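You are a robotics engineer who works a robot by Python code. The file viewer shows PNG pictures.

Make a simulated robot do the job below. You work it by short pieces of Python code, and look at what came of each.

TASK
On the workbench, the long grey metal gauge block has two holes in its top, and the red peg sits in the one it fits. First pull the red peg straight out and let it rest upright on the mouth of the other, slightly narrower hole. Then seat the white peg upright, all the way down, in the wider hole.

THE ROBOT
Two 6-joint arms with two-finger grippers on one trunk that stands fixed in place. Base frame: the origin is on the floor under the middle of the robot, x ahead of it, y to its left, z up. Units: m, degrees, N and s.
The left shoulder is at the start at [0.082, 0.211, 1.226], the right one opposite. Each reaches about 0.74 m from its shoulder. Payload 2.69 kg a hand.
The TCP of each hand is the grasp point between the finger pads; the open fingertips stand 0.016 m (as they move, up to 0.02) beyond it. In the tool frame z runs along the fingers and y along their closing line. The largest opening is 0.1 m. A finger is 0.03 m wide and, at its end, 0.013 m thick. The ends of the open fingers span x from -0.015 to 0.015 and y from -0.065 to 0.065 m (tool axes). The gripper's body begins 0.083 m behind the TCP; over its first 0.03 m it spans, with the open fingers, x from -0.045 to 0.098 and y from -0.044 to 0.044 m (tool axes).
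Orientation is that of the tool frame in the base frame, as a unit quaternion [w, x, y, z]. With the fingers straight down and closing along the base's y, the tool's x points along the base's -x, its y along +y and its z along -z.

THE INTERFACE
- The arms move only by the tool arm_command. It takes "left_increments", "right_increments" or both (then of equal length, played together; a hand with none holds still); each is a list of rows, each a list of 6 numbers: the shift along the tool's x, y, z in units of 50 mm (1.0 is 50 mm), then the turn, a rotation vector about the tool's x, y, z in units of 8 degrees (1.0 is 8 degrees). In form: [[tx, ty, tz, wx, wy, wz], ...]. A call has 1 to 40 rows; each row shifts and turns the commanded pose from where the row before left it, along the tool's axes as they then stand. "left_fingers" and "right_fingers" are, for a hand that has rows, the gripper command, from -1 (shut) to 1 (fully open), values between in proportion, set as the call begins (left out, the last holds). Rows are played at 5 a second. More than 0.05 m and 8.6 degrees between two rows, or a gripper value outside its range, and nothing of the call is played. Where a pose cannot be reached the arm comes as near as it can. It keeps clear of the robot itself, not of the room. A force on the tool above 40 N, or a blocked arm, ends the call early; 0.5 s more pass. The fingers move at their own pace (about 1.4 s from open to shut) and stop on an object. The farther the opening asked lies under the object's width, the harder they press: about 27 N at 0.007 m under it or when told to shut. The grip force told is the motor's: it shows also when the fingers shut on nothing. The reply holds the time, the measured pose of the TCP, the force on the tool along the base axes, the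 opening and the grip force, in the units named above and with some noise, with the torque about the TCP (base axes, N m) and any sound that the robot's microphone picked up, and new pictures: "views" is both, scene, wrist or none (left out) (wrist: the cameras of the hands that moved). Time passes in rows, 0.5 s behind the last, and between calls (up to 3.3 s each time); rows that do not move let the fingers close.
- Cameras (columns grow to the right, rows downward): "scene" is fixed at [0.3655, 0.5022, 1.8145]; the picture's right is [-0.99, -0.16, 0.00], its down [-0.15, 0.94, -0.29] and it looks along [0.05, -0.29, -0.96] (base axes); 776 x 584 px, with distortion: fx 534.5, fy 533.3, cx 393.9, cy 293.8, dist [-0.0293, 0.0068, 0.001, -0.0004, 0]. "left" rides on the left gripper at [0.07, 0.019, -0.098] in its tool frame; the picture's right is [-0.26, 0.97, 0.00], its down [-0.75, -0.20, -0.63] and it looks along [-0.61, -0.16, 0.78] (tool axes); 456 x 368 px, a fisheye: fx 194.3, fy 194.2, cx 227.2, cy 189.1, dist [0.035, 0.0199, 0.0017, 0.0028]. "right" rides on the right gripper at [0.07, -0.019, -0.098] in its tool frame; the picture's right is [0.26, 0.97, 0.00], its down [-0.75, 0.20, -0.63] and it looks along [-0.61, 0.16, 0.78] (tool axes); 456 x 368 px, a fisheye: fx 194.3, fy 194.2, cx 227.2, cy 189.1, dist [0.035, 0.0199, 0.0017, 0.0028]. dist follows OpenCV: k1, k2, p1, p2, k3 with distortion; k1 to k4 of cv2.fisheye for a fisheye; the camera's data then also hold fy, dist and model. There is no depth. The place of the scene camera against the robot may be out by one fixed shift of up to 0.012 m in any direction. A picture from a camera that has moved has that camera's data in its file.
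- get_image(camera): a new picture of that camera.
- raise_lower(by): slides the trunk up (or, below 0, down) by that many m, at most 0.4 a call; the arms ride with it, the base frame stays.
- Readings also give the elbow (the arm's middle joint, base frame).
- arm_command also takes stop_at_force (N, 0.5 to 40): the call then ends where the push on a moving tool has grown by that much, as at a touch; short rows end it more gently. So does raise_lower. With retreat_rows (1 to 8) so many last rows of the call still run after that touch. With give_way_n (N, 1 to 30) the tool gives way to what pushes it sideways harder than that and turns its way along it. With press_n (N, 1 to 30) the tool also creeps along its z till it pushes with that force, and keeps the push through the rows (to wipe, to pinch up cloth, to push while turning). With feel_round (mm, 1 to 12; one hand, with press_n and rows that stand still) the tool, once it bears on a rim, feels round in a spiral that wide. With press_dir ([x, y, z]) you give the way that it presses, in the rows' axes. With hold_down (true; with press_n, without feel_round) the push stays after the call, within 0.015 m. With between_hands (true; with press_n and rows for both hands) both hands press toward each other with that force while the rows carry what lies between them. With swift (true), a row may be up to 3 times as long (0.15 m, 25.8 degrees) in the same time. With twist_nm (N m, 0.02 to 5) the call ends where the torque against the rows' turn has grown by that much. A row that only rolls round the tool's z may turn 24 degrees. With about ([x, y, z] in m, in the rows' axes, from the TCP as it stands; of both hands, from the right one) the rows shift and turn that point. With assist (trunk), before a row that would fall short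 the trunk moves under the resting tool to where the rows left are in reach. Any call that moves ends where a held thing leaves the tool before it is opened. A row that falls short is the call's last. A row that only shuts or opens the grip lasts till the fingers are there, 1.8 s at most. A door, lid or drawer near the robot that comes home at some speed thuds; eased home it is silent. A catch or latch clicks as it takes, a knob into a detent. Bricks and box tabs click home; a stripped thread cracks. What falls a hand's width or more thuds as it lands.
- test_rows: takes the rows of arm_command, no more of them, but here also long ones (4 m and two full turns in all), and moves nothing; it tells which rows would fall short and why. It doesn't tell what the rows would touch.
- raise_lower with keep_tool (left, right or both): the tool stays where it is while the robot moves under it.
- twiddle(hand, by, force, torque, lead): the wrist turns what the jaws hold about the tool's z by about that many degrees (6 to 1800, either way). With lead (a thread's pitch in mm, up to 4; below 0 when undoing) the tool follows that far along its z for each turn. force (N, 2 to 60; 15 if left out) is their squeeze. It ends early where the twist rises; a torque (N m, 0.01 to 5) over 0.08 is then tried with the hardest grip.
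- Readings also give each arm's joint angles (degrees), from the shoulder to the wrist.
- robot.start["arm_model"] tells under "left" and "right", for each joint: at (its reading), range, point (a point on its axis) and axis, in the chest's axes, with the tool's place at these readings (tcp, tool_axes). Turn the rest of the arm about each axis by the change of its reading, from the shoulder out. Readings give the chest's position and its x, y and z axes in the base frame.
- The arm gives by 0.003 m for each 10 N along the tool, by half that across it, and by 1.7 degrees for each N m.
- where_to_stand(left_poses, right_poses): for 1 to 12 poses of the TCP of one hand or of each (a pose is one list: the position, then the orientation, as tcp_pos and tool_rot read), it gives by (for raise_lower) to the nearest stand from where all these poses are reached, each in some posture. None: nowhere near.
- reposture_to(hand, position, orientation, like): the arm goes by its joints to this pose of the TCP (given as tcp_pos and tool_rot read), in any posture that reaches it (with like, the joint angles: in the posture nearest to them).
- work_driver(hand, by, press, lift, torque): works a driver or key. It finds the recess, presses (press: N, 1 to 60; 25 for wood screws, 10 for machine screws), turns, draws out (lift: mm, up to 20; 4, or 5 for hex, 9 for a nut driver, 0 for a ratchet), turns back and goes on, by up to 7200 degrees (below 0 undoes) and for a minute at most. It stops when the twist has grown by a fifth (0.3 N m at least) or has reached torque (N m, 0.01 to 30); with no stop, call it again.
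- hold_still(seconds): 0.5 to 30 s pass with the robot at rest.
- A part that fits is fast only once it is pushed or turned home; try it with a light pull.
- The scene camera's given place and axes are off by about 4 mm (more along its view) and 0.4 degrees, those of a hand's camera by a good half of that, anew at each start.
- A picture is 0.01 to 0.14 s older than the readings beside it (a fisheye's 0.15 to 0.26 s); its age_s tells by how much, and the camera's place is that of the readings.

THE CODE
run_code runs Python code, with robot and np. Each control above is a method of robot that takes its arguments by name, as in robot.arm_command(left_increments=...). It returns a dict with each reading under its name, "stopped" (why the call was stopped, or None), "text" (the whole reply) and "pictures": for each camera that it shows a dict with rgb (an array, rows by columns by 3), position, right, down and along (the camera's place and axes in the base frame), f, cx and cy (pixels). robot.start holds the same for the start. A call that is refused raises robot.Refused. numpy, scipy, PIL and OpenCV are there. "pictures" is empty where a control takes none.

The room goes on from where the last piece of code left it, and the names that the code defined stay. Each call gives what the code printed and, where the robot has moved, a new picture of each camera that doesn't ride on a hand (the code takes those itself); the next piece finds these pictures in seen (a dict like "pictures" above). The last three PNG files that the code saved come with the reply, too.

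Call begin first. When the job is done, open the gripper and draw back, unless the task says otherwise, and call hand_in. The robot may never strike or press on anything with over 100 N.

Request:
begin()

```text
The code runs in /workdir/runs/start0.
time_s: 0.0
left_tcp_pos: [0.1896, 0.2608, 1.2441]
left_tool_rot: [-0.002, 0.001, 1.0, 0.0]
left_wrist_force: [0.1, 0.1, -0.3]
left_torque: [0.04, -0.02, -0.01]
left_finger_gap: 0.1
left_finger_force: 0.0
left_joint angles: [38.7, 126.6, 0.0, 128.3, -37.7, 98.2, -138.6]
left_elbow: [0.0416, 0.4419, 1.3945]
right_tcp_pos: [0.5065, 0.0442, 1.2441]
right_tool_rot: [0.0, 0.001, 1.0, 0.0]
right_wrist_force: [-0.7, -0.5, -0.2]
right_torque: [0.01, 0.02, -0.02]
right_finger_gap: 0.0999
right_finger_force: 0.1
right_joint angles: [116.9, 3.0, 0.0, 5.4, -154.3, 115.2, -154.7]
right_elbow: [0.3216, -0.0933, 1.3709]
trunk travel left (down, up): [-0.78, 0.16]
chest position: [-0.0004, 0.0002, 1.2213]
chest axes: [[1.0, 0.0, -0.0001], [0.0, 1.0, -0.0002], [0.0001, 0.0002, 1.0]]
at 0 s; pictures: scene
```

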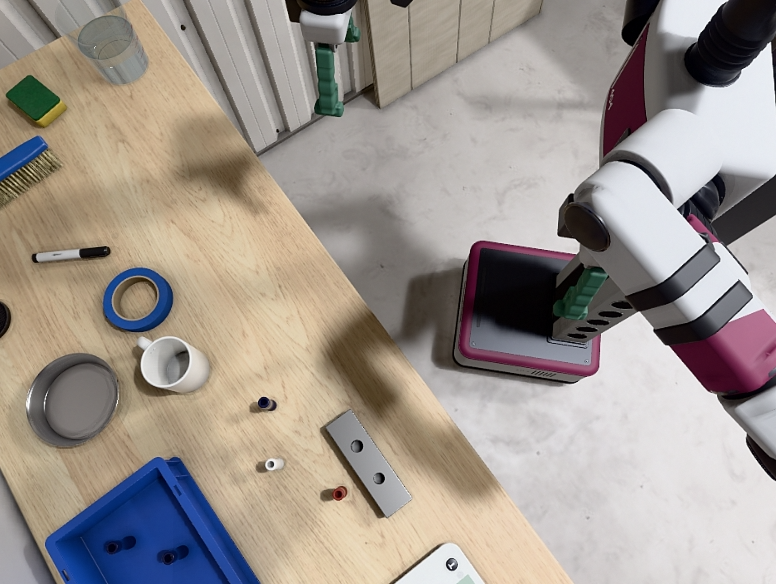

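```python
import numpy as np, cv2
from PIL import Image
s=robot.start
print({k:v for k,v in s.items() if k not in('pictures','text')})
p=s['pictures']['scene']
print({k:v for k,v in p.items() if k!='rgb'})
im=p['rgb']
Image.fromarray(im[370:560,220:460]).resize((1200,950),Image.BICUBIC).save('a.png')
Image.fromarray(im).resize((1552,1168),Image.BICUBIC).save('b.png')
```

```text
{'stopped': None, 'time_s': 0.0, 'left_tcp_pos': [0.1896, 0.2608, 1.2441], 'left_tool_rot': [-0.002, 0.001, 1.0, 0.0], 'left_wrist_force': [0.1, 0.1, -0.3], 'left_torque': [0.04, -0.02, -0.01], 'left_finger_gap': 0.1, 'left_finger_force': 0.0, 'left_joint angles': [38.7, 126.6, 0.0, 128.3, -37.7, 98.2, -138.6], 'left_elbow': [0.0416, 0.4419, 1.3945], 'right_tcp_pos': [0.5065, 0.0442, 1.2441], 'right_tool_rot': [0.0, 0.001, 1.0, 0.0], 'right_wrist_force': [-0.7, -0.5, -0.2], 'right_torque': [0.01, 0.02, -0.02], 'right_finger_gap': 0.0999, 'right_finger_force': 0.1, 'right_joint angles': [116.9, 3.0, 0.0, 5.4, -154.3, 115.2, -154.7], 'right_elbow': [0.3216, -0.0933, 1.3709], 'trunk travel left (down, up)': [-0.78, 0.16], 'chest position': [-0.0004, 0.0002, 1.2213], 'chest axes': [[1.0, 0.0, -0.0001], [0.0, 1.0, -0.0002], [0.0001, 0.0002, 1.0]], 'arm_model': {'left': {'at': [38.66, 126.62, 0.0, 128.3, -37.7, 98.23, -138.6], 'range': [[-66.0, 170.0], [-23.0, 147.0], [0.0, 0.0], [2.0, 144.0], [-164.0, 164.0], [-115.0, 115.0], [-172.0, 172.0]], 'point': [[0.0698, 0.1478, 0.0001], [0.0817, 0.2108, 0.0041], [0.0638, 0.2819, 0.0496], [0.0434, 0.4428, 0.1721], [0.1081, 0.408, 0.2043], [0.1891, 0.2605, 0.227], [0.189, 0.2605, 0.172]], 'axis': [[0.0, -0.9553, -0.2957], [0.7808, -0.1847, 0.5969], [0.0, 0.0, 0.0], [0.5893, 0.5355, -0.605], [-0.7416, 0.6557, -0.1419], [0.6624, 0.7492, 0.0004], [0.0007, -0.0011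, 1.0]], 'slides': [False, False, False, False, False, False, False], 'tcp': [0.1889, 0.2607, 0.022], 'tool_axes': [[-1.0, 0.0015, 0.0007], [0.0015, 1.0, 0.0011], [-0.0007, 0.0011, -1.0]]}, 'right': {'at': [116.86, 3.04, 0.0, 5.42, -154.33, 115.16, -154.73], 'range': [[-66.0, 170.0], [-23.0, 147.0], [0.0, 0.0], [2.0, 144.0], [-164.0, 164.0], [-115.0, 115.0], [-172.0, 172.0]], 'point': [[0.0698, -0.1482, 0.0], [0.0868, -0.2043, 0.0264], [0.1614, -0.173, 0.0563], [0.3232, -0.0927, 0.1495], [0.3994, -0.0699, 0.1591], [0.5061, 0.0434, 0.2272], [0.5062, 0.0434, 0.1722]], 'axis': [[0.0, -0.9554, 0.2954], [0.4519, -0.2635, -0.8523], [0.0, 0.0, 0.0], [0.218, -0.8938, 0.3919], [0.8185, 0.3861, 0.4254], [-0.4268, 0.9044, 0.0002], [0.0001, 0.0003, -1.0]], 'slides': [False, False, False, False, False, False, False], 'tcp': [0.5062, 0.0434, 0.0222], 'tool_axes': [[-1.0, 0.0001, -0.0001], [0.0001, 1.0, 0.0003], [0.0001, 0.0003, -1.0]]}}}
{'position': array([0.3655, 0.5022, 1.8145]), 'right': array([-0.9879, -0.1551,  0.    ]), 'down': array([-0.1483,  0.9447, -0.2924]), 'along': array([ 0.0453, -0.2888, -0.9563]), 'f': 534.5, 'cx': 393.9, 'cy': 293.8, 'fy': 533.3, 'dist': array([-0.0293,  0.0068,  0.001 , -0.0004,  0.    ]), 'model': 'radial', 'age_s': 0.098}
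at 0 s; pictures: a.png, b.png
```

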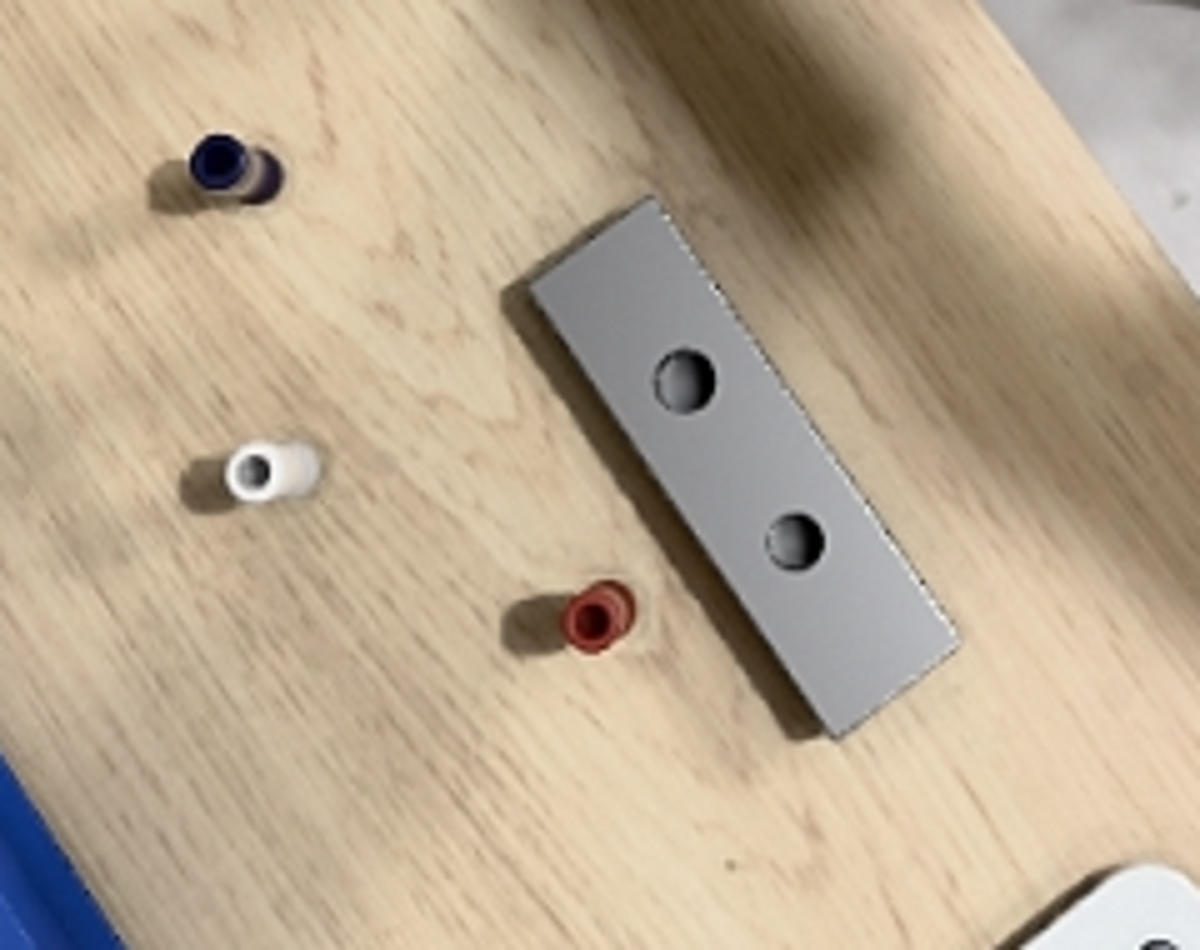

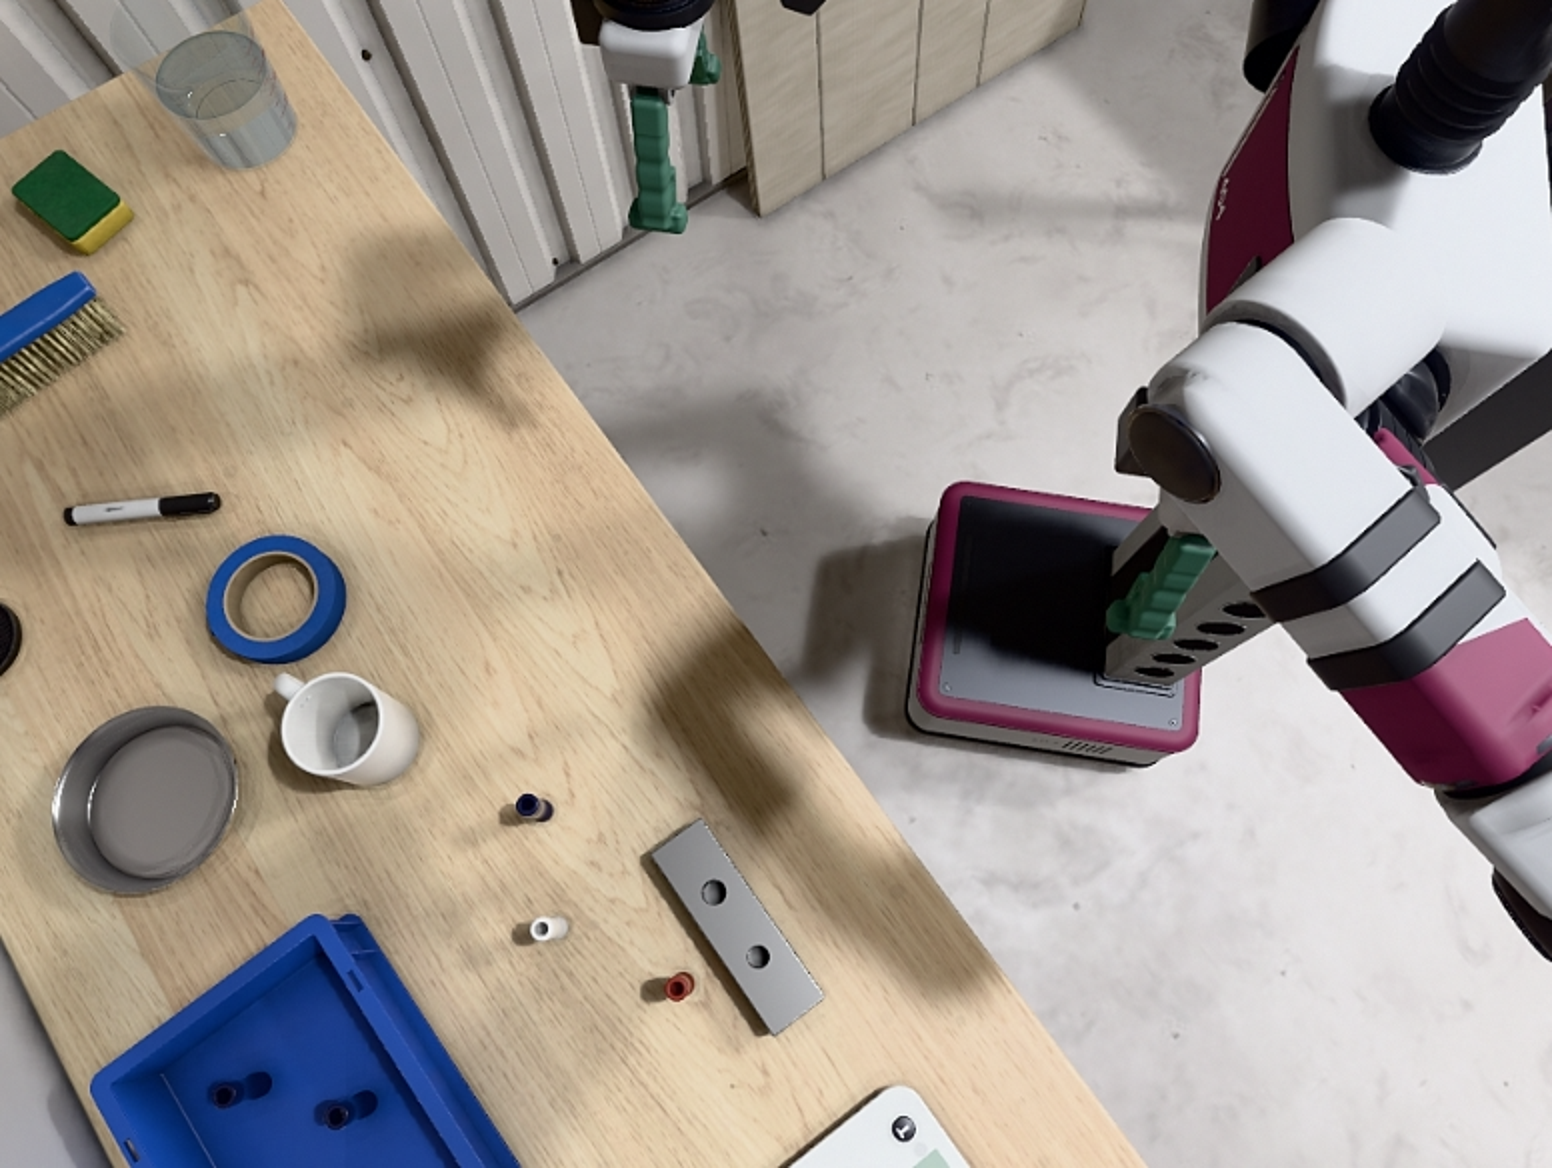

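```python
from scipy.spatial.transform import Rotation as R
def q2R(q): return R.from_quat([q[1],q[2],q[3],q[0]])
def R2q(r):
    x,y,z,w=r.as_quat(); return [w,x,y,z]
def K(p): return np.array([[p['f'],0,p['cx']],[0,p.get('fy',p['f']),p['cy']],[0,0,1.]])
def camR(p): return np.array([p['right'],p['down'],p['along']],float).T
def ray(p,uv):
    pts=np.array(uv,float).reshape(-1,1,2)
    if p['model']=='radial': n=cv2.undistortPoints(pts,K(p),np.array(p['dist'],float))
    else: n=cv2.fisheye.undistortPoints(pts,K(p),np.array(p['dist'],float)[:4])
    n=n.reshape(-1,2); d=np.c_[n,np.ones(len(n))]@camR(p).T
    d/=np.linalg.norm(d,axis=1)[:,None]
    return d if len(d)>1 else d[0]
def proj(p,X):
    X=np.array(X,float).reshape(-1,3); c=(X-np.array(p['position']))@camR(p)
    if p['model']=='radial': uv,_=cv2.projectPoints(c.reshape(-1,1,3),np.zeros(3),np.zeros(3),K(p),np.array(p['dist'],float))
    else: uv,_=cv2.fisheye.projectPoints(c.reshape(-1,1,3),np.zeros(3),np.zeros(3),K(p),np.array(p['dist'],float)[:4])
    uv=uv.reshape(-1,2); return uv if len(uv)>1 else uv[0]
def onz(p,uv,z):
    d=np.atleast_2d(ray(p,uv)); o=np.array(p['position']); X=o+d*((z-o[2])/d[:,2])[:,None]
    return X if len(X)>1 else X[0]
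def tri(obs):
    A=np.zeros((3,3));b=np.zeros(3)
    for p,uv in obs:
        d=ray(p,uv);M=np.eye(3)-np.outer(d,d);A+=M;b+=M@np.array(p['position'])
    X=np.linalg.solve(A,b); return X,[np.round(proj(p,X)-np.array(uv),1) for p,uv in obs]
def save(p,name,box=None,sc=3):
    im=p['rgb']
    if box: im=im[box[1]:box[3],box[0]:box[2]]
    Image.fromarray(im).resize((int(im.shape[1]*sc),int(im.shape[0]*sc)),Image.BICUBIC).save(name)
S0=s['pictures']['scene']
rl=robot.get_image(camera='left'); rr=robot.get_image(camera='right')
print(rl.keys()); print(rl['text'])
L0=rl['pictures']['left'];R0=rr['pictures']['right']
print({k:v for k,v in L0.items() if k!='rgb'})
save(L0,'l.png');save(R0,'r.png')
for z in(0.8,0.9,1.0):
  print(z,onz(S0,[[357,446],[379,478],[338,494],[270,464],[264,402]],z).round(3))
```

```text
dict_keys(['stopped', 'text', 'taken', 'pictures'])
taken
{'position': array([0.12  , 0.2786, 1.3424]), 'right': array([0.258 , 0.9661, 0.0019]), 'down': array([ 0.7511, -0.2019,  0.6286]), 'along': array([ 0.6077, -0.1608, -0.7777]), 'f': 194.3, 'cx': 227.2, 'cy': 189.1, 'fy': 194.2, 'dist': array([0.035 , 0.0199, 0.0017, 0.0028]), 'model': 'fisheye', 'age_s': 0.222}
0.8 [[0.435 0.494 0.8  ]
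 [0.386 0.543 0.8  ]
 [0.454 0.581 0.8  ]
 [0.585 0.55  0.8  ]
 [0.621 0.443 0.8  ]]
0.9 [[0.428 0.495 0.9  ]
 [0.384 0.539 0.9  ]
 [0.445 0.574 0.9  ]
 [0.564 0.545 0.9  ]
 [0.596 0.449 0.9  ]]
1.0 [[0.421 0.496 1.   ]
 [0.382 0.535 1.   ]
 [0.437 0.566 1.   ]
 [0.542 0.541 1.   ]
 [0.571 0.455 1.   ]]
at 0 s; pictures: l.png, r.png
```

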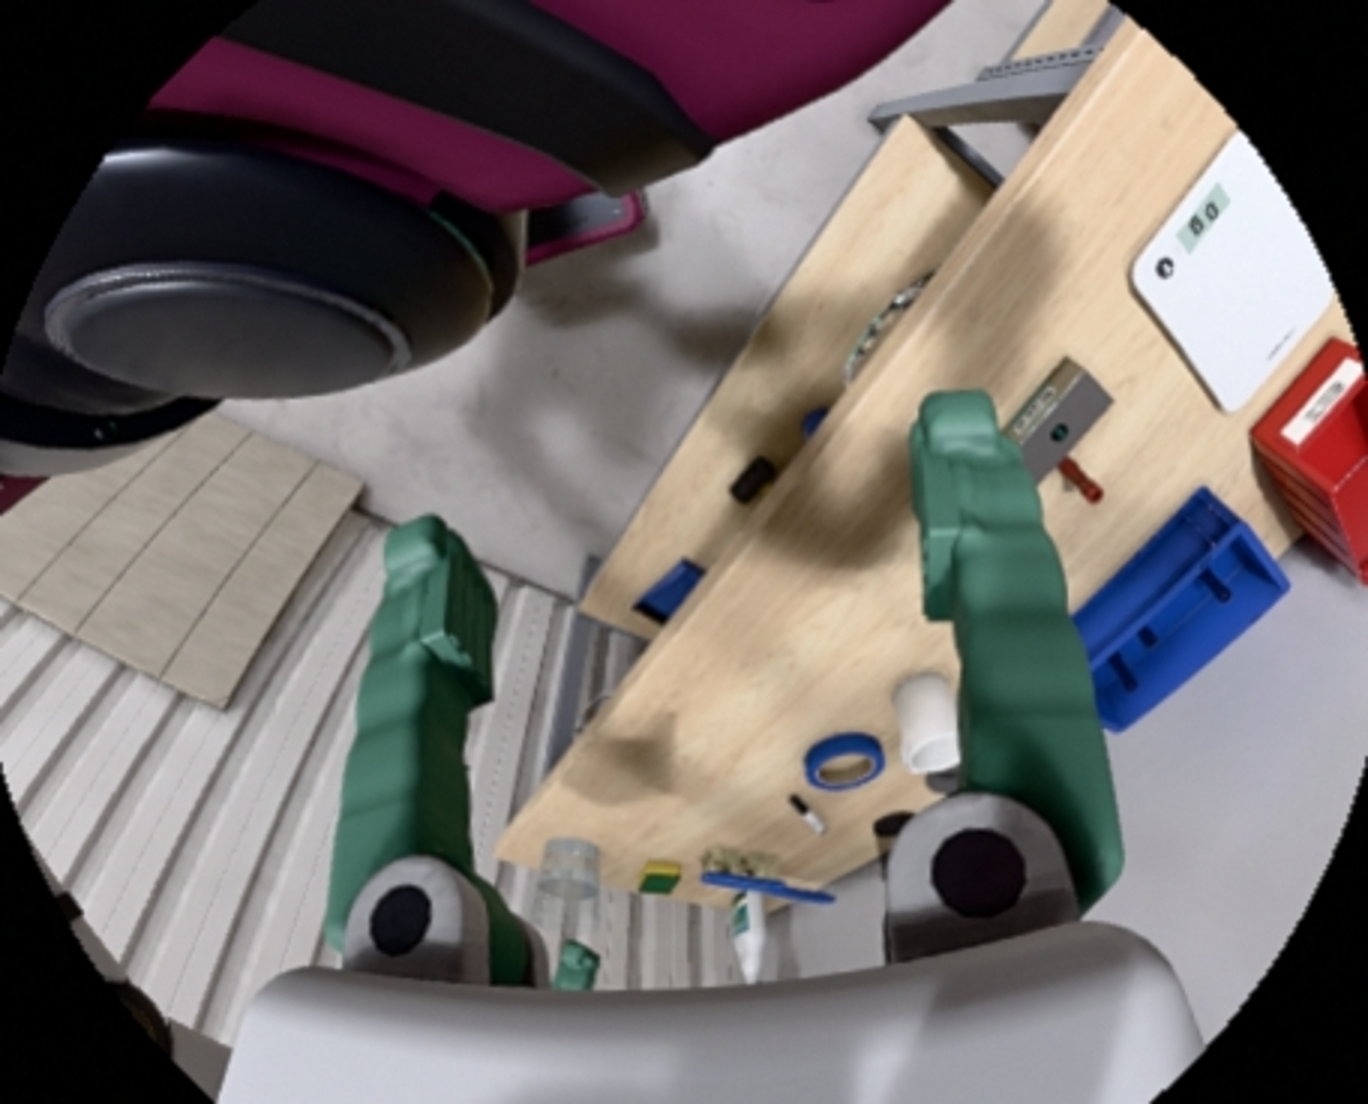

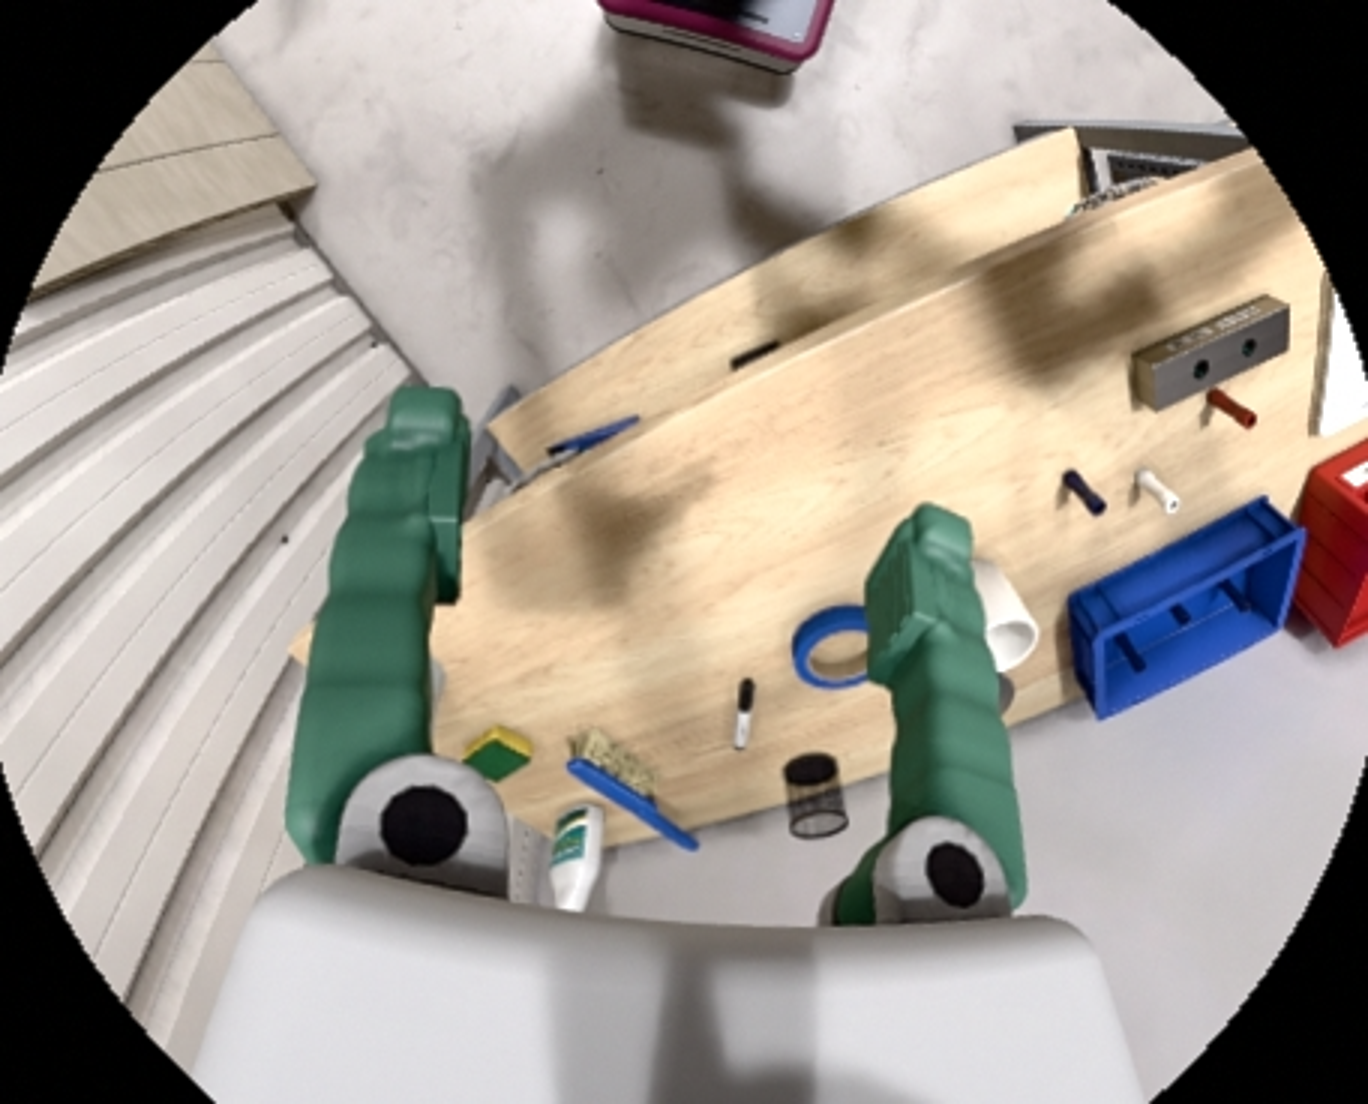

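```python
def c3(u,v,sc=3): return ((u+0.5)/sc-0.5,(v+0.5)/sc-0.5)
def cs(u,v): return (220+(u+.5)/5-.5,370+(v+.5)/5-.5)
for n,o in dict(holeA=[(S0,cs(686,381)),(R0,c3(1201,370))],holeB=[(S0,cs(795,541)),(R0,c3(1249,347)),(L0,c3(1060,433))],
  red=[(S0,cs(591,622)),(R0,c3(1250,420)),(L0,c3(1096,495))],white=[(S0,cs(254,472)),(R0,c3(1173,504))],blue=[(S0,cs(219,161)),(R0,c3(1099,508))],
  c1=[(S0,cs(529,288)),(R0,c3(1155,410))],c2=[(S0,cs(836,740)),(R0,c3(1289,349)),(L0,c3(1113,401))]).items():
    X,e=tri(o);print(n,X.round(4),e)
save(R0,'r.png',(340,80,456,190),9)
```

```text
holeA [0.4217 0.4947 0.9341] [array([2.8, 0.2]), array([-0.7,  1.5])]
holeB [0.3785 0.5399 0.9345] [array([3.3, 2.3]), array([0.2, 1.9]), array([-2. ,  0.4])]
red [0.4347 0.5718 0.9571] [array([3.6, 2.5]), array([0.2, 2.1]), array([-2.1,  0.2])]
white [0.5443 0.5429 0.9556] [array([4.3, 0.9]), array([-1.,  2.])]
blue [0.5761 0.4528 0.9572] [array([3.8, 1. ]), array([-1.,  2.])]
c1 [0.4758 0.4743 0.9299] [array([3.5, 0.5]), array([-0.8,  1.9])]
c2 [0.3563 0.5944 0.9339] [array([3.7, 1.7]), array([-0.,  2.]), array([-1.6,  0.3])]
at 0 s; pictures: r.png
```

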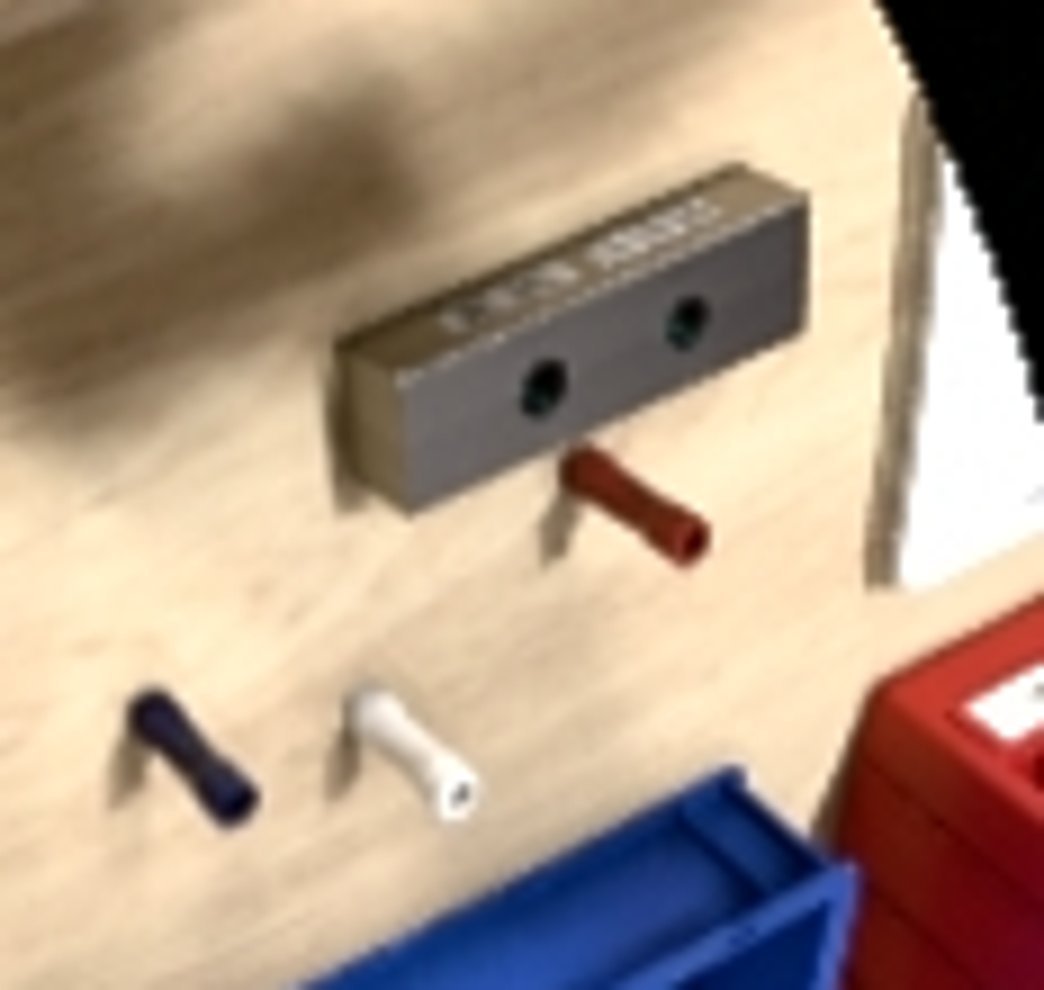

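```python
ST={'last':s}
def upd(r):
    if 'left_tcp_pos' in r: ST['last']=r
    return r
def pose(h='left'):
    r=ST['last']; return np.array(r[h+'_tcp_pos'],float),q2R(r[h+'_tool_rot'])
def ori(yaw,tilt=0,roll=0):
    # fingers down, tilted by `tilt` deg toward heading yaw
    return R.from_euler('z',yaw,degrees=True)*R.from_euler('x',roll,degrees=True)*R.from_euler('y',-tilt,degrees=True)*q2R([0,0,1,0])
def rows_to(p0,R0_,p1,R1,step=0.03,ang=6,n=None):
    p0=np.array(p0,float);p1=np.array(p1,float)
    rv=(R0_.inv()*R1).as_rotvec()
    if n is None: n=int(max(1,np.ceil(np.linalg.norm(p1-p0)/step),np.ceil(np.degrees(np.linalg.norm(rv))/ang)))
    rows=[];Rc=R0_
    for i in range(n):
        d=Rc.inv().apply((p1-p0)/n)/0.05
        rows.append([*map(float,d),*map(float,np.degrees(rv/n)/8)])
        Rc=Rc*R.from_rotvec(rv/n)
    return rows
def brief(r,h='left'):
    print('t',r.get('time_s'),'stop',r['stopped'],'pos',r[h+'_tcp_pos'],'rot',r[h+'_tool_rot'],'F',r[h+'_wrist_force'],'T',r[h+'_torque'],'gap',r[h+'_finger_gap'],'gf',r[h+'_finger_force'],'J',r[h+'_joint angles'])
    for l in r['text'].split('\n'):
        if not l.startswith(('left_','right_','time_s','chest','trunk')): print('   >',l)
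def test(p1,R1,h='left'):
    p0,R0_=pose(h); return robot.test_rows(**{h+'_increments':rows_to(p0,R0_,p1,R1,0.04,8)})['text']
print(ori(44,30).apply([0,0,1]),ori(44,30).apply([0,1,0]))
for nm,P in dict(look=[0.36,0.47,1.05],A=[0.4217,0.4947,0.945],B=[0.3785,0.54,0.98],red=[0.4347,0.5718,0.945],white=[0.5443,0.5429,0.945]).items():
  for t in (0,20,35):
    print(nm,t,test(P,ori(44,t)))
```

```text
[ 0.3596699   0.34732919 -0.8660254 ] [-0.69465837  0.7193398   0.        ]
look 0 left hand would fall short: row 2, 3, 4, 5 (row 2: joint 5 at its end (1 is at the shoulder); short by 0.014 m and 2.0 degrees; another posture of the arm reaches the last pose; with assist the robot looks for a place from which the rows are in reach)
look 20 left hand would fall short: row 2, 3, 4, 5, 6, 7, 8 (row 2: joint 5 at its end (1 is at the shoulder); short by 0.021 m and 3.0 degrees; the last pose is in reach with the trunk moved by 0.05 m; with assist the robot looks for a place from which the rows are in reach)
look 35 left hand would fall short: row 2, 3, 4, 5, 6, 7, 8, 9 (row 2: joint 5 at its end (1 is at the shoulder); short by 0.024 m and 4.0 degrees; the last pose is in reach with the trunk moved by 0.05 m; with assist the robot looks for a place from which the rows are in reach)
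A 0 left hand would fall short: row 2, 3, 4, 5 (row 2: joint 5 at its end (1 is at the shoulder); short by 0.007 m and 1.0 degrees; another posture of the arm reaches the last pose; with assist the robot looks for a place from which the rows are in reach)
A 20 left hand would fall short: row 2, 3, 4, 5, 6, 7 (row 2: joint 5 at its end (1 is at the shoulder); short by 0.011 m and 1.0 degrees; another posture of the arm reaches the last pose; with assist the robot looks for a place from which the rows are in reach)
A 35 left hand would fall short: row 2, 3, 4, 5, 6, 7, 8, 9 (row 2: joint 5 at its end (1 is at the shoulder); short by 0.013 m and 2.0 degrees; another posture of the arm reaches the last pose; with assist the robot looks for a place from which the rows are in reach)
B 0 left hand would fall short: row 2, 3, 4, 5, 6, 7, 8 (row 2: joint 5 at its end (1 is at the shoulder); short by 0.029 m and 3.0 degrees; another posture of the arm reaches the last pose; with assist the robot looks for a place from which the rows are in reach)
B 20 left hand would fall short: row 2, 3, 4, 5, 6, 7, 8, 9, 10 (row 2: joint 5 at its end (1 is at the shoulder); short by 0.03 m and 3.0 degrees; another posture of the arm reaches the last pose; with assist the robot looks for a place from which the rows are in reach)
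B 35 left hand would fall short: row 2, 3, 4, 5, 6, 7, 8, 9, 10, 11 (row 2: joint 5 at its end (1 is at the shoulder); short by 0.03 m and 4.0 degrees; another posture of the arm reaches the last pose; with assist the robot looks for a place from which the rows are in reach)
red 0 left hand would fall short: row 2, 3, 4, 5, 6 (row 2: joint 5 at its end (1 is at the shoulder); short by 0.02 m and 2.0 degrees; another posture of the arm reaches the last pose; with assist the robot looks for a place from which the rows are in reach)
red 20 left hand would fall short: row 2, 3, 4, 5, 6, 7, 8, 9 (row 2: joint 5 at its end (1 is at the shoulder); short by 0.024 m and 2.0 degrees; another posture of the arm reaches the last pose; with assist the robot looks for a place from which the rows are in reach)
red 35 left hand would fall short: row 2, 3, 4, 5, 6, 7, 8, 9, 10, 11, 12 (row 2: joint 5 at its end (1 is at the shoulder); short by 0.026 m and 3.0 degrees; another posture of the arm reaches the last pose; with assist the robot looks for a place from which the rows are in reach)
white 0 left hand would fall short: row 9, 10, 11, 12, 13, 14 (row 9: joint 6 at its end (1 is at the shoulder); short by 0.028 m and 2.0 degrees; no clear posture reaches the last pose from here; it does with the tool turned by [21.0, -22.0, 0.0] degrees about the base axes; with assist the robot looks for a place from which the rows are in reach)
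white 20 left hand would fall short: row 3 (row 3: the arm can't take that pose from this posture; short by 0.02 m and 2.0 degrees; another posture of the arm reaches the last pose; with assist the robot looks for a place from which the rows are in reach)
white 35 left hand would fall short: row 3, 4, 5 (row 3: the arm can't take that pose from this posture; short by 0.033 m and 3.0 degrees; another posture of the arm reaches the last pose; with assist the robot looks for a place from which the rows are in reach)
at 0 s; pictures: scene
```

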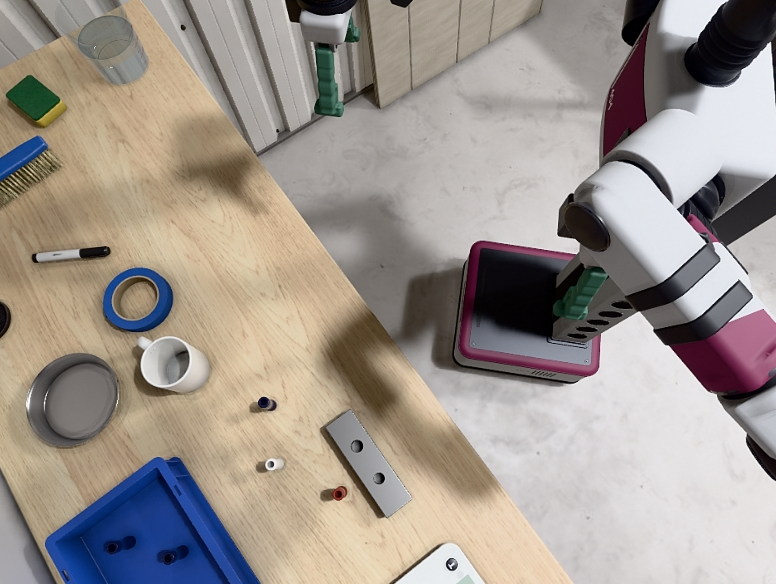

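```python
from scipy.optimize import least_squares
AM=s['arm_model']['left']
def fk(q,chest=(0,0,1.2213),pts=False):
    Rt=np.eye(3);t=np.zeros(3);P=[]
    for i in range(7):
        a=np.array(AM['axis'][i]);p=np.array(AM['point'][i])
        P.append(Rt@p+t+chest)
        if np.linalg.norm(a)<.5: continue
        Ri=R.from_rotvec(a/np.linalg.norm(a)*np.radians(q[i]-AM['at'][i])).as_matrix()
        t=t+Rt@(p-Ri@p);Rt=Rt@Ri
    pos=Rt@np.array(AM['tcp'])+t+chest; Ro=R.from_matrix(Rt@np.array(AM['tool_axes']).T)
    return (pos,Ro,np.array(P)) if pts else (pos,Ro)
idx=[0,1,3,4,5,6];lo=np.array([AM['range'][i][0] for i in idx]);hi=np.array([AM['range'][i][1] for i in idx])
def full(x): return [x[0],x[1],0,x[2],x[3],x[4],x[5]]
def ik(P,Ro,cz=1.2213,n=25,seed=None):
    rng=np.random.default_rng(0);out=[]
    def f(x):
        p,r=fk(full(x),(0,0,cz));return np.r_[(p-P)*5,(r*Ro.inv()).as_rotvec()]
    for k in range(n):
        x0=rng.uniform(lo,hi) if seed is None else np.clip(np.array(seed)[idx],lo+.1,hi-.1)
        o=least_squares(f,x0,bounds=(lo,hi),max_nfev=60)
        if o.cost<1e-7 and not any(np.abs(o.x-y).max()<2 for y in out): out.append(o.x)
        if seed is not None: break
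    return [np.round(full(x)).astype(int).tolist() for x in out]
pts=dict(A=[0.4217,0.4947,0.945],B=[0.3785,0.54,0.98],red=[0.4347,0.5718,0.945],white=[0.5443,0.5429,0.945])
for t in (0,20,30):
  for nm,P in pts.items():
    so=ik(np.array(P),ori(44,t),n=12)
    print(t,nm,[(q,fk(q,pts=True)[2][3].round(2).tolist()) for q in so])
```

```text
0 A [([25, 63, 0, 63, -123, 100, -153], [0.19, 0.46, 1.12]), ([22, 55, 0, 89, 55, -110, 50], [0.19, 0.44, 1.08])]
0 B [([18, 74, 0, 63, -111, 98, -157], [0.15, 0.48, 1.16]), ([13, 71, 0, 92, 72, -103, 50], [0.14, 0.48, 1.14])]
0 red [([35, 55, 0, 57, 47, -103, 27], [0.23, 0.43, 1.11])]
0 white []
20 A [([11, 68, 0, 87, -126, 85, -136], [0.14, 0.48, 1.12]), ([9, 54, 0, 108, 40, -99, 58], [0.14, 0.44, 1.06])]
20 B [([-2, 86, 0, 86, -107, 72, -139], [0.09, 0.5, 1.2]), ([-7, 80, 0, 113, 60, -79, 66], [0.08, 0.5, 1.17]), ([-52, 131, 0, 110, 72, -22, 93], [0.16, 0.45, 1.35])]
20 red [([16, 69, 0, 65, -123, 78, -154], [0.15, 0.48, 1.13]), ([13, 59, 0, 89, 45, -88, 46], [0.15, 0.46, 1.08])]
20 white [([45, 54, 0, 36, -146, 77, -164], [0.27, 0.42, 1.14]), ([43, 42, 0, 53, 25, -86, 32], [0.28, 0.38, 1.1])]
30 A [([5, 69, 0, 96, -133, 79, -128], [0.11, 0.48, 1.12]), ([4, 50, 0, 114, 27, -94, 59], [0.12, 0.43, 1.04])]
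30 B [([-52, 122, 0, 114, 37, -30, 117], [0.13, 0.47, 1.33]), ([-11, 91, 0, 95, -114, 60, -125], [0.08, 0.5, 1.22]), ([-15, 80, 0, 119, 46, -73, 75], [0.06, 0.5, 1.17])]
30 red [([8, 71, 0, 76, -127, 68, -144], [0.12, 0.48, 1.13]), ([6, 59, 0, 97, 36, -80, 52], [0.12, 0.46, 1.08])]
30 white [([35, 54, 0, 54, -147, 73, -154], [0.24, 0.43, 1.11]), ([34, 41, 0, 68, 19, -82, 38], [0.25, 0.38, 1.07])]
at 0 s; pictures: none, as the robot has not moved
```

```python
P=np.array([0.37,0.49,1.08]);Ro=ori(44,10)
so=ik(P,Ro,n=15);print(so)
like=[q for q in so if q[5]>0][0]
r=upd(robot.reposture_to(hand='left',position=P.tolist(),orientation=R2q(Ro),like=[float(x) for x in like]))
brief(r)
def shot(h='left'):
    return robot.get_image(camera=h)['pictures'][h]
r=upd(robot.hold_still(seconds=0.5));brief(r)
L1=shot();save(L1,'l.png')
```

```text
[[-12, 119, 0, 115, 102, -63, 68], [10, 94, 0, 88, -93, 93, -136], [-3, 107, 0, 116, 95, -77, 70], [-25, 123, 0, 87, -60, 59, -144]]
t 1.8 stop None pos [0.3694, 0.4909, 1.0806] rot [0.083, -0.372, 0.924, 0.031] F [0.0, -0.1, 0.0] T [0.02, -0.05, 0.02] gap 0.1 gf 0.0 J [9.6, 94.2, 0.0, 87.9, -92.8, 92.0, -135.9]
t 2.3 stop None pos [0.3701, 0.4902, 1.08] rot [0.083, -0.372, 0.924, 0.032] F [0.0, -0.7, 0.2] T [0.01, -0.04, -0.01] gap 0.1 gf 0.1 J [9.6, 94.3, 0.0, 88.1, -92.9, 92.0, -135.8]
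at 2 s; pictures: scene, l.png
```

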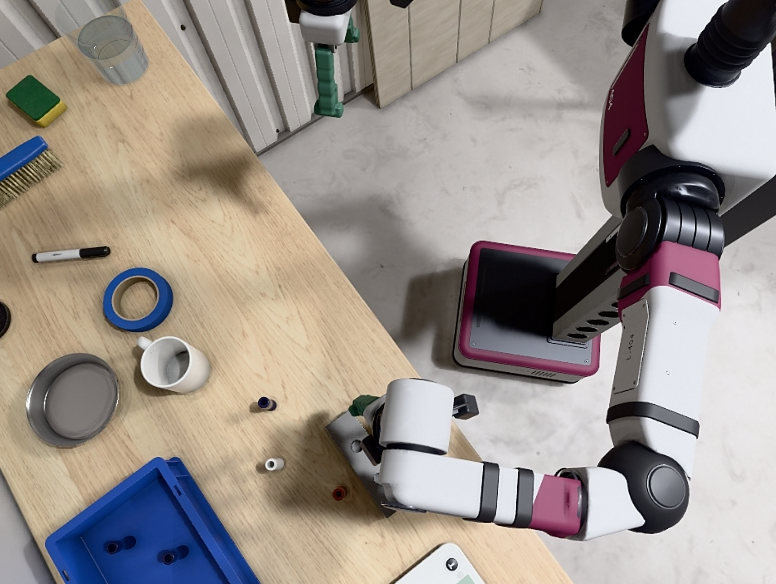

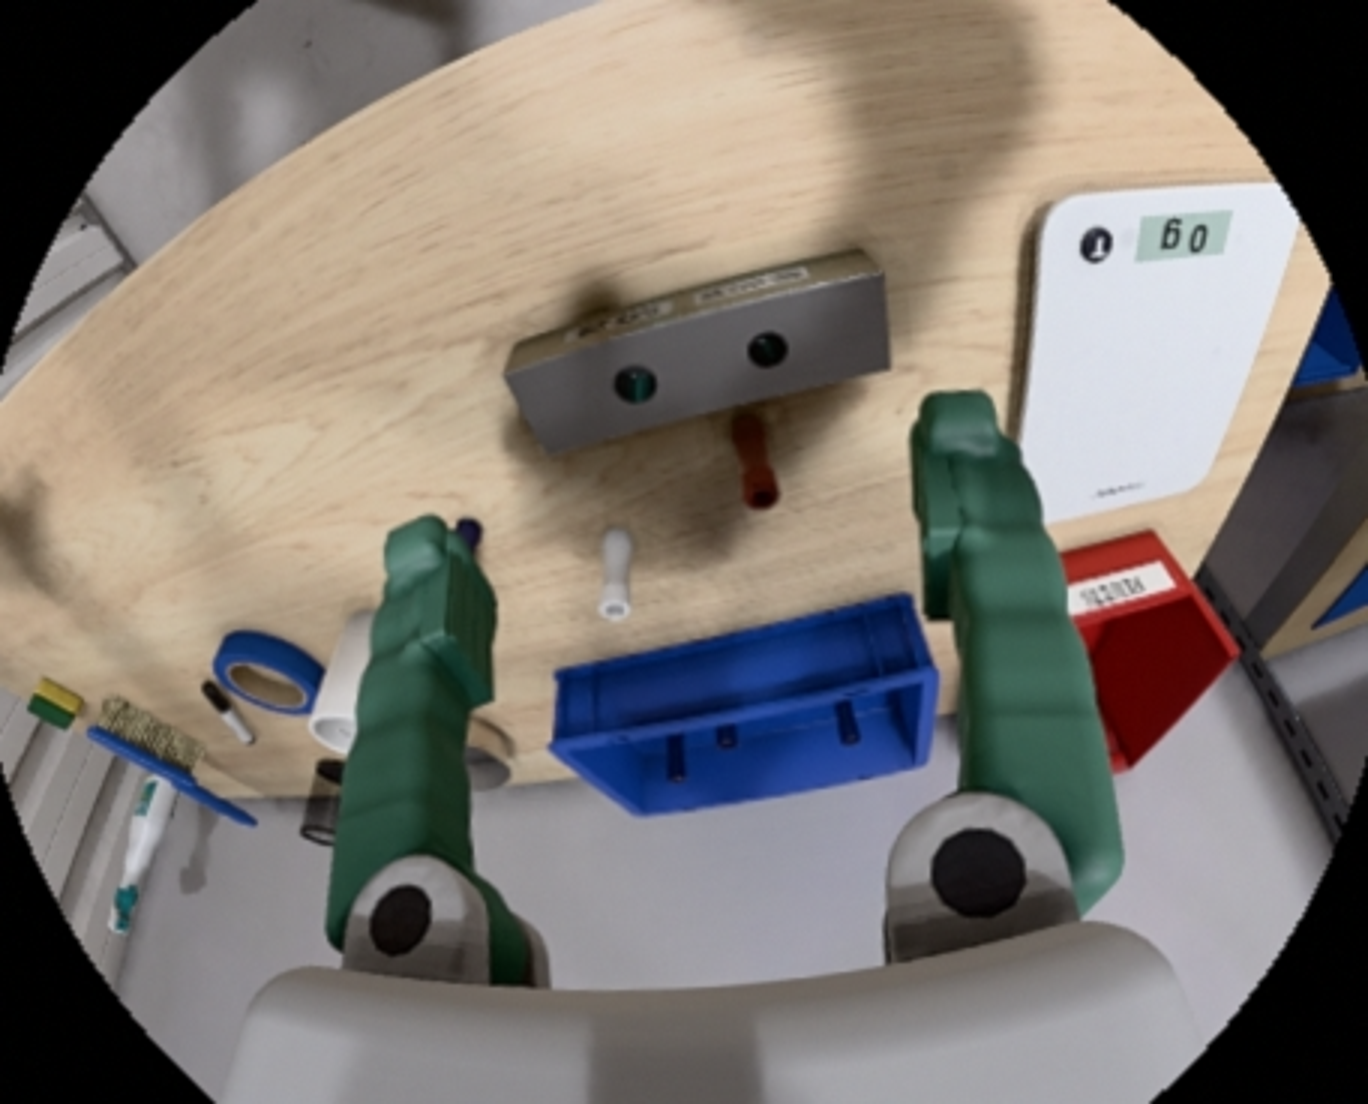

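```python
def move(P,Ro=None,step=0.02,ang=4,h='left',fingers=None,settle=2,show=True,**kw):
    p0,R0_=pose(h)
    if Ro is None: Ro=R0_
    rows=rows_to(p0,R0_,P,Ro,step,ang)
    t=robot.test_rows(**{h+'_increments':rows})['text']
    if 'would fall short' in t: print('NOT MOVED',t); return None
    rows+= [[0]*6]*settle
    a={h+'_increments':rows}
    if fingers is not None: a[h+'_fingers']=fingers
    r=upd(robot.arm_command(**a,**kw))
    if show: brief(r,h)
    return r
F=np.array([np.cos(np.radians(44)),np.sin(np.radians(44)),0]);Ls=np.array([-F[1],F[0],0]);Z=np.array([0,0,1.])
move([0.375,0.485,0.985],ori(44,25))
L2=shot();save(L2,'l.png')
```

```text
t 3.7 stop None pos [0.3743, 0.4848, 0.9858] rot [0.198, -0.367, 0.905, 0.081] F [0.1, 0.6, 0.7] T [-0.03, -0.02, -0.01] gap 0.1 gf 0.0 J [-3.4, 86.8, 0.0, 103.5, -115.2, 74.5, -119.9]
   > left joints allow a turn about the tool's z of: [50.0, -290.0]
at 4 s; pictures: scene, l.png
```

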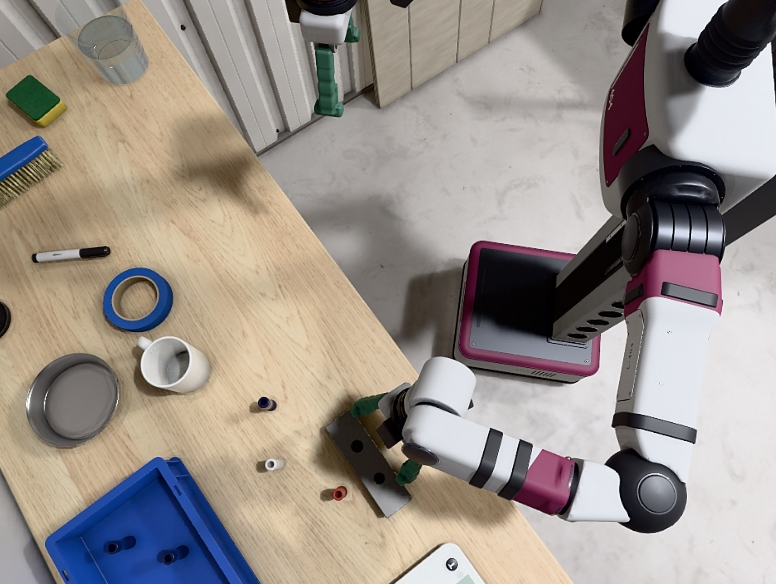

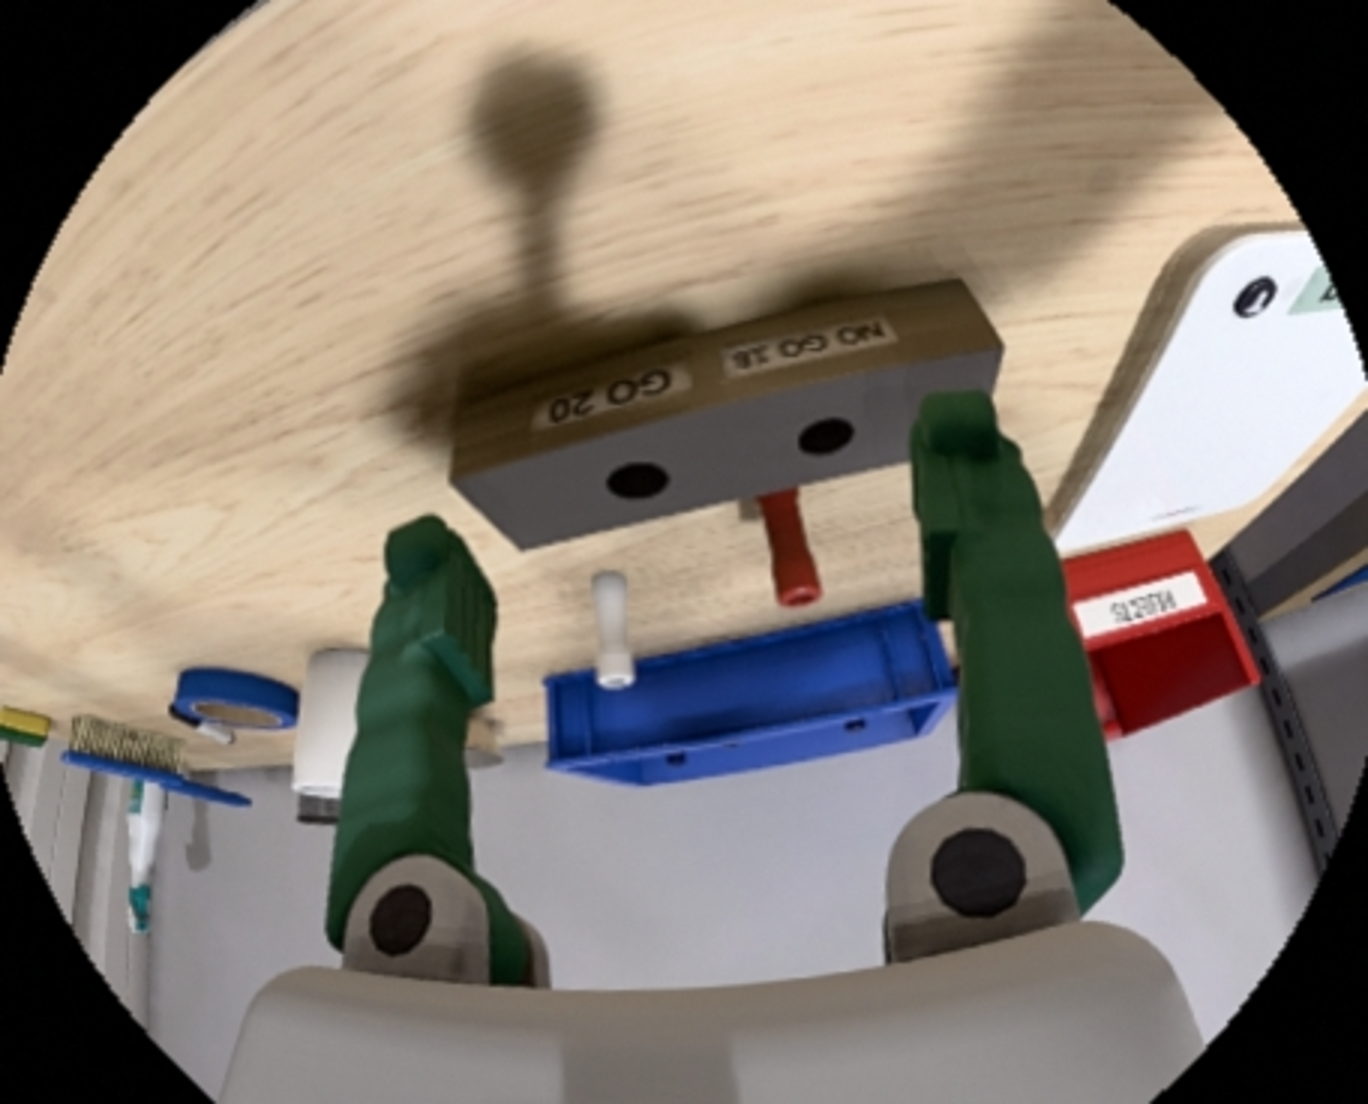

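```python
VIEWS=[]
def view():
    r=upd(robot.hold_still(seconds=0.6)); p=shot(); p['tcp']=np.array(r['left_tcp_pos']);p['R']=q2R(r['left_tool_rot']); VIEWS.append(p); return p
def spin(t,sp,yaw=44): return ori(yaw,t)*R.from_euler('z',-sp,degrees=True)
view()
for P,t,sp in [([0.43,0.535,1.0],10,0),([0.42,0.53,1.0],5,-25),([0.42,0.53,1.0],5,50),([0.42,0.53,1.0],5,95),([0.41,0.53,1.0],5,140),([0.40,0.52,1.0],5,180)]:
    r=move(P,spin(t,sp),ang=7)
    if r is None: break
    view()
def montage(ps,name,sc=1.5,cols=3):
    ims=[cv2.resize(p['rgb'],None,fx=sc,fy=sc,interpolation=cv2.INTER_CUBIC) for p in ps]
    while len(ims)%cols: ims.append(np.zeros_like(ims[0]))
    Image.fromarray(np.vstack([np.hstack(ims[i:i+cols]) for i in range(0,len(ims),cols)])).save(name)
montage(VIEWS[1:],'m.png')
```

```text
t 6.0 stop None pos [0.4306, 0.5354, 0.9994] rot [0.083, -0.372, 0.924, 0.035] F [0.1, -0.3, -0.5] T [0.02, -0.01, 0.03] gap 0.1 gf 0.2 J [24.5, 71.4, 0.0, 66.3, -119.7, 95.7, -152.7]
   > left joints allow a turn about the tool's z of: [20.0, -320.0]
NOT MOVED left hand would fall short: row 4 (row 4: joint 6 at its end (1 is at the shoulder); short by 0.002 m and 7.0 degrees; another posture of the arm reaches the last pose; with assist the robot looks for a place from which the rows are in reach)
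at 7 s; pictures: scene
```

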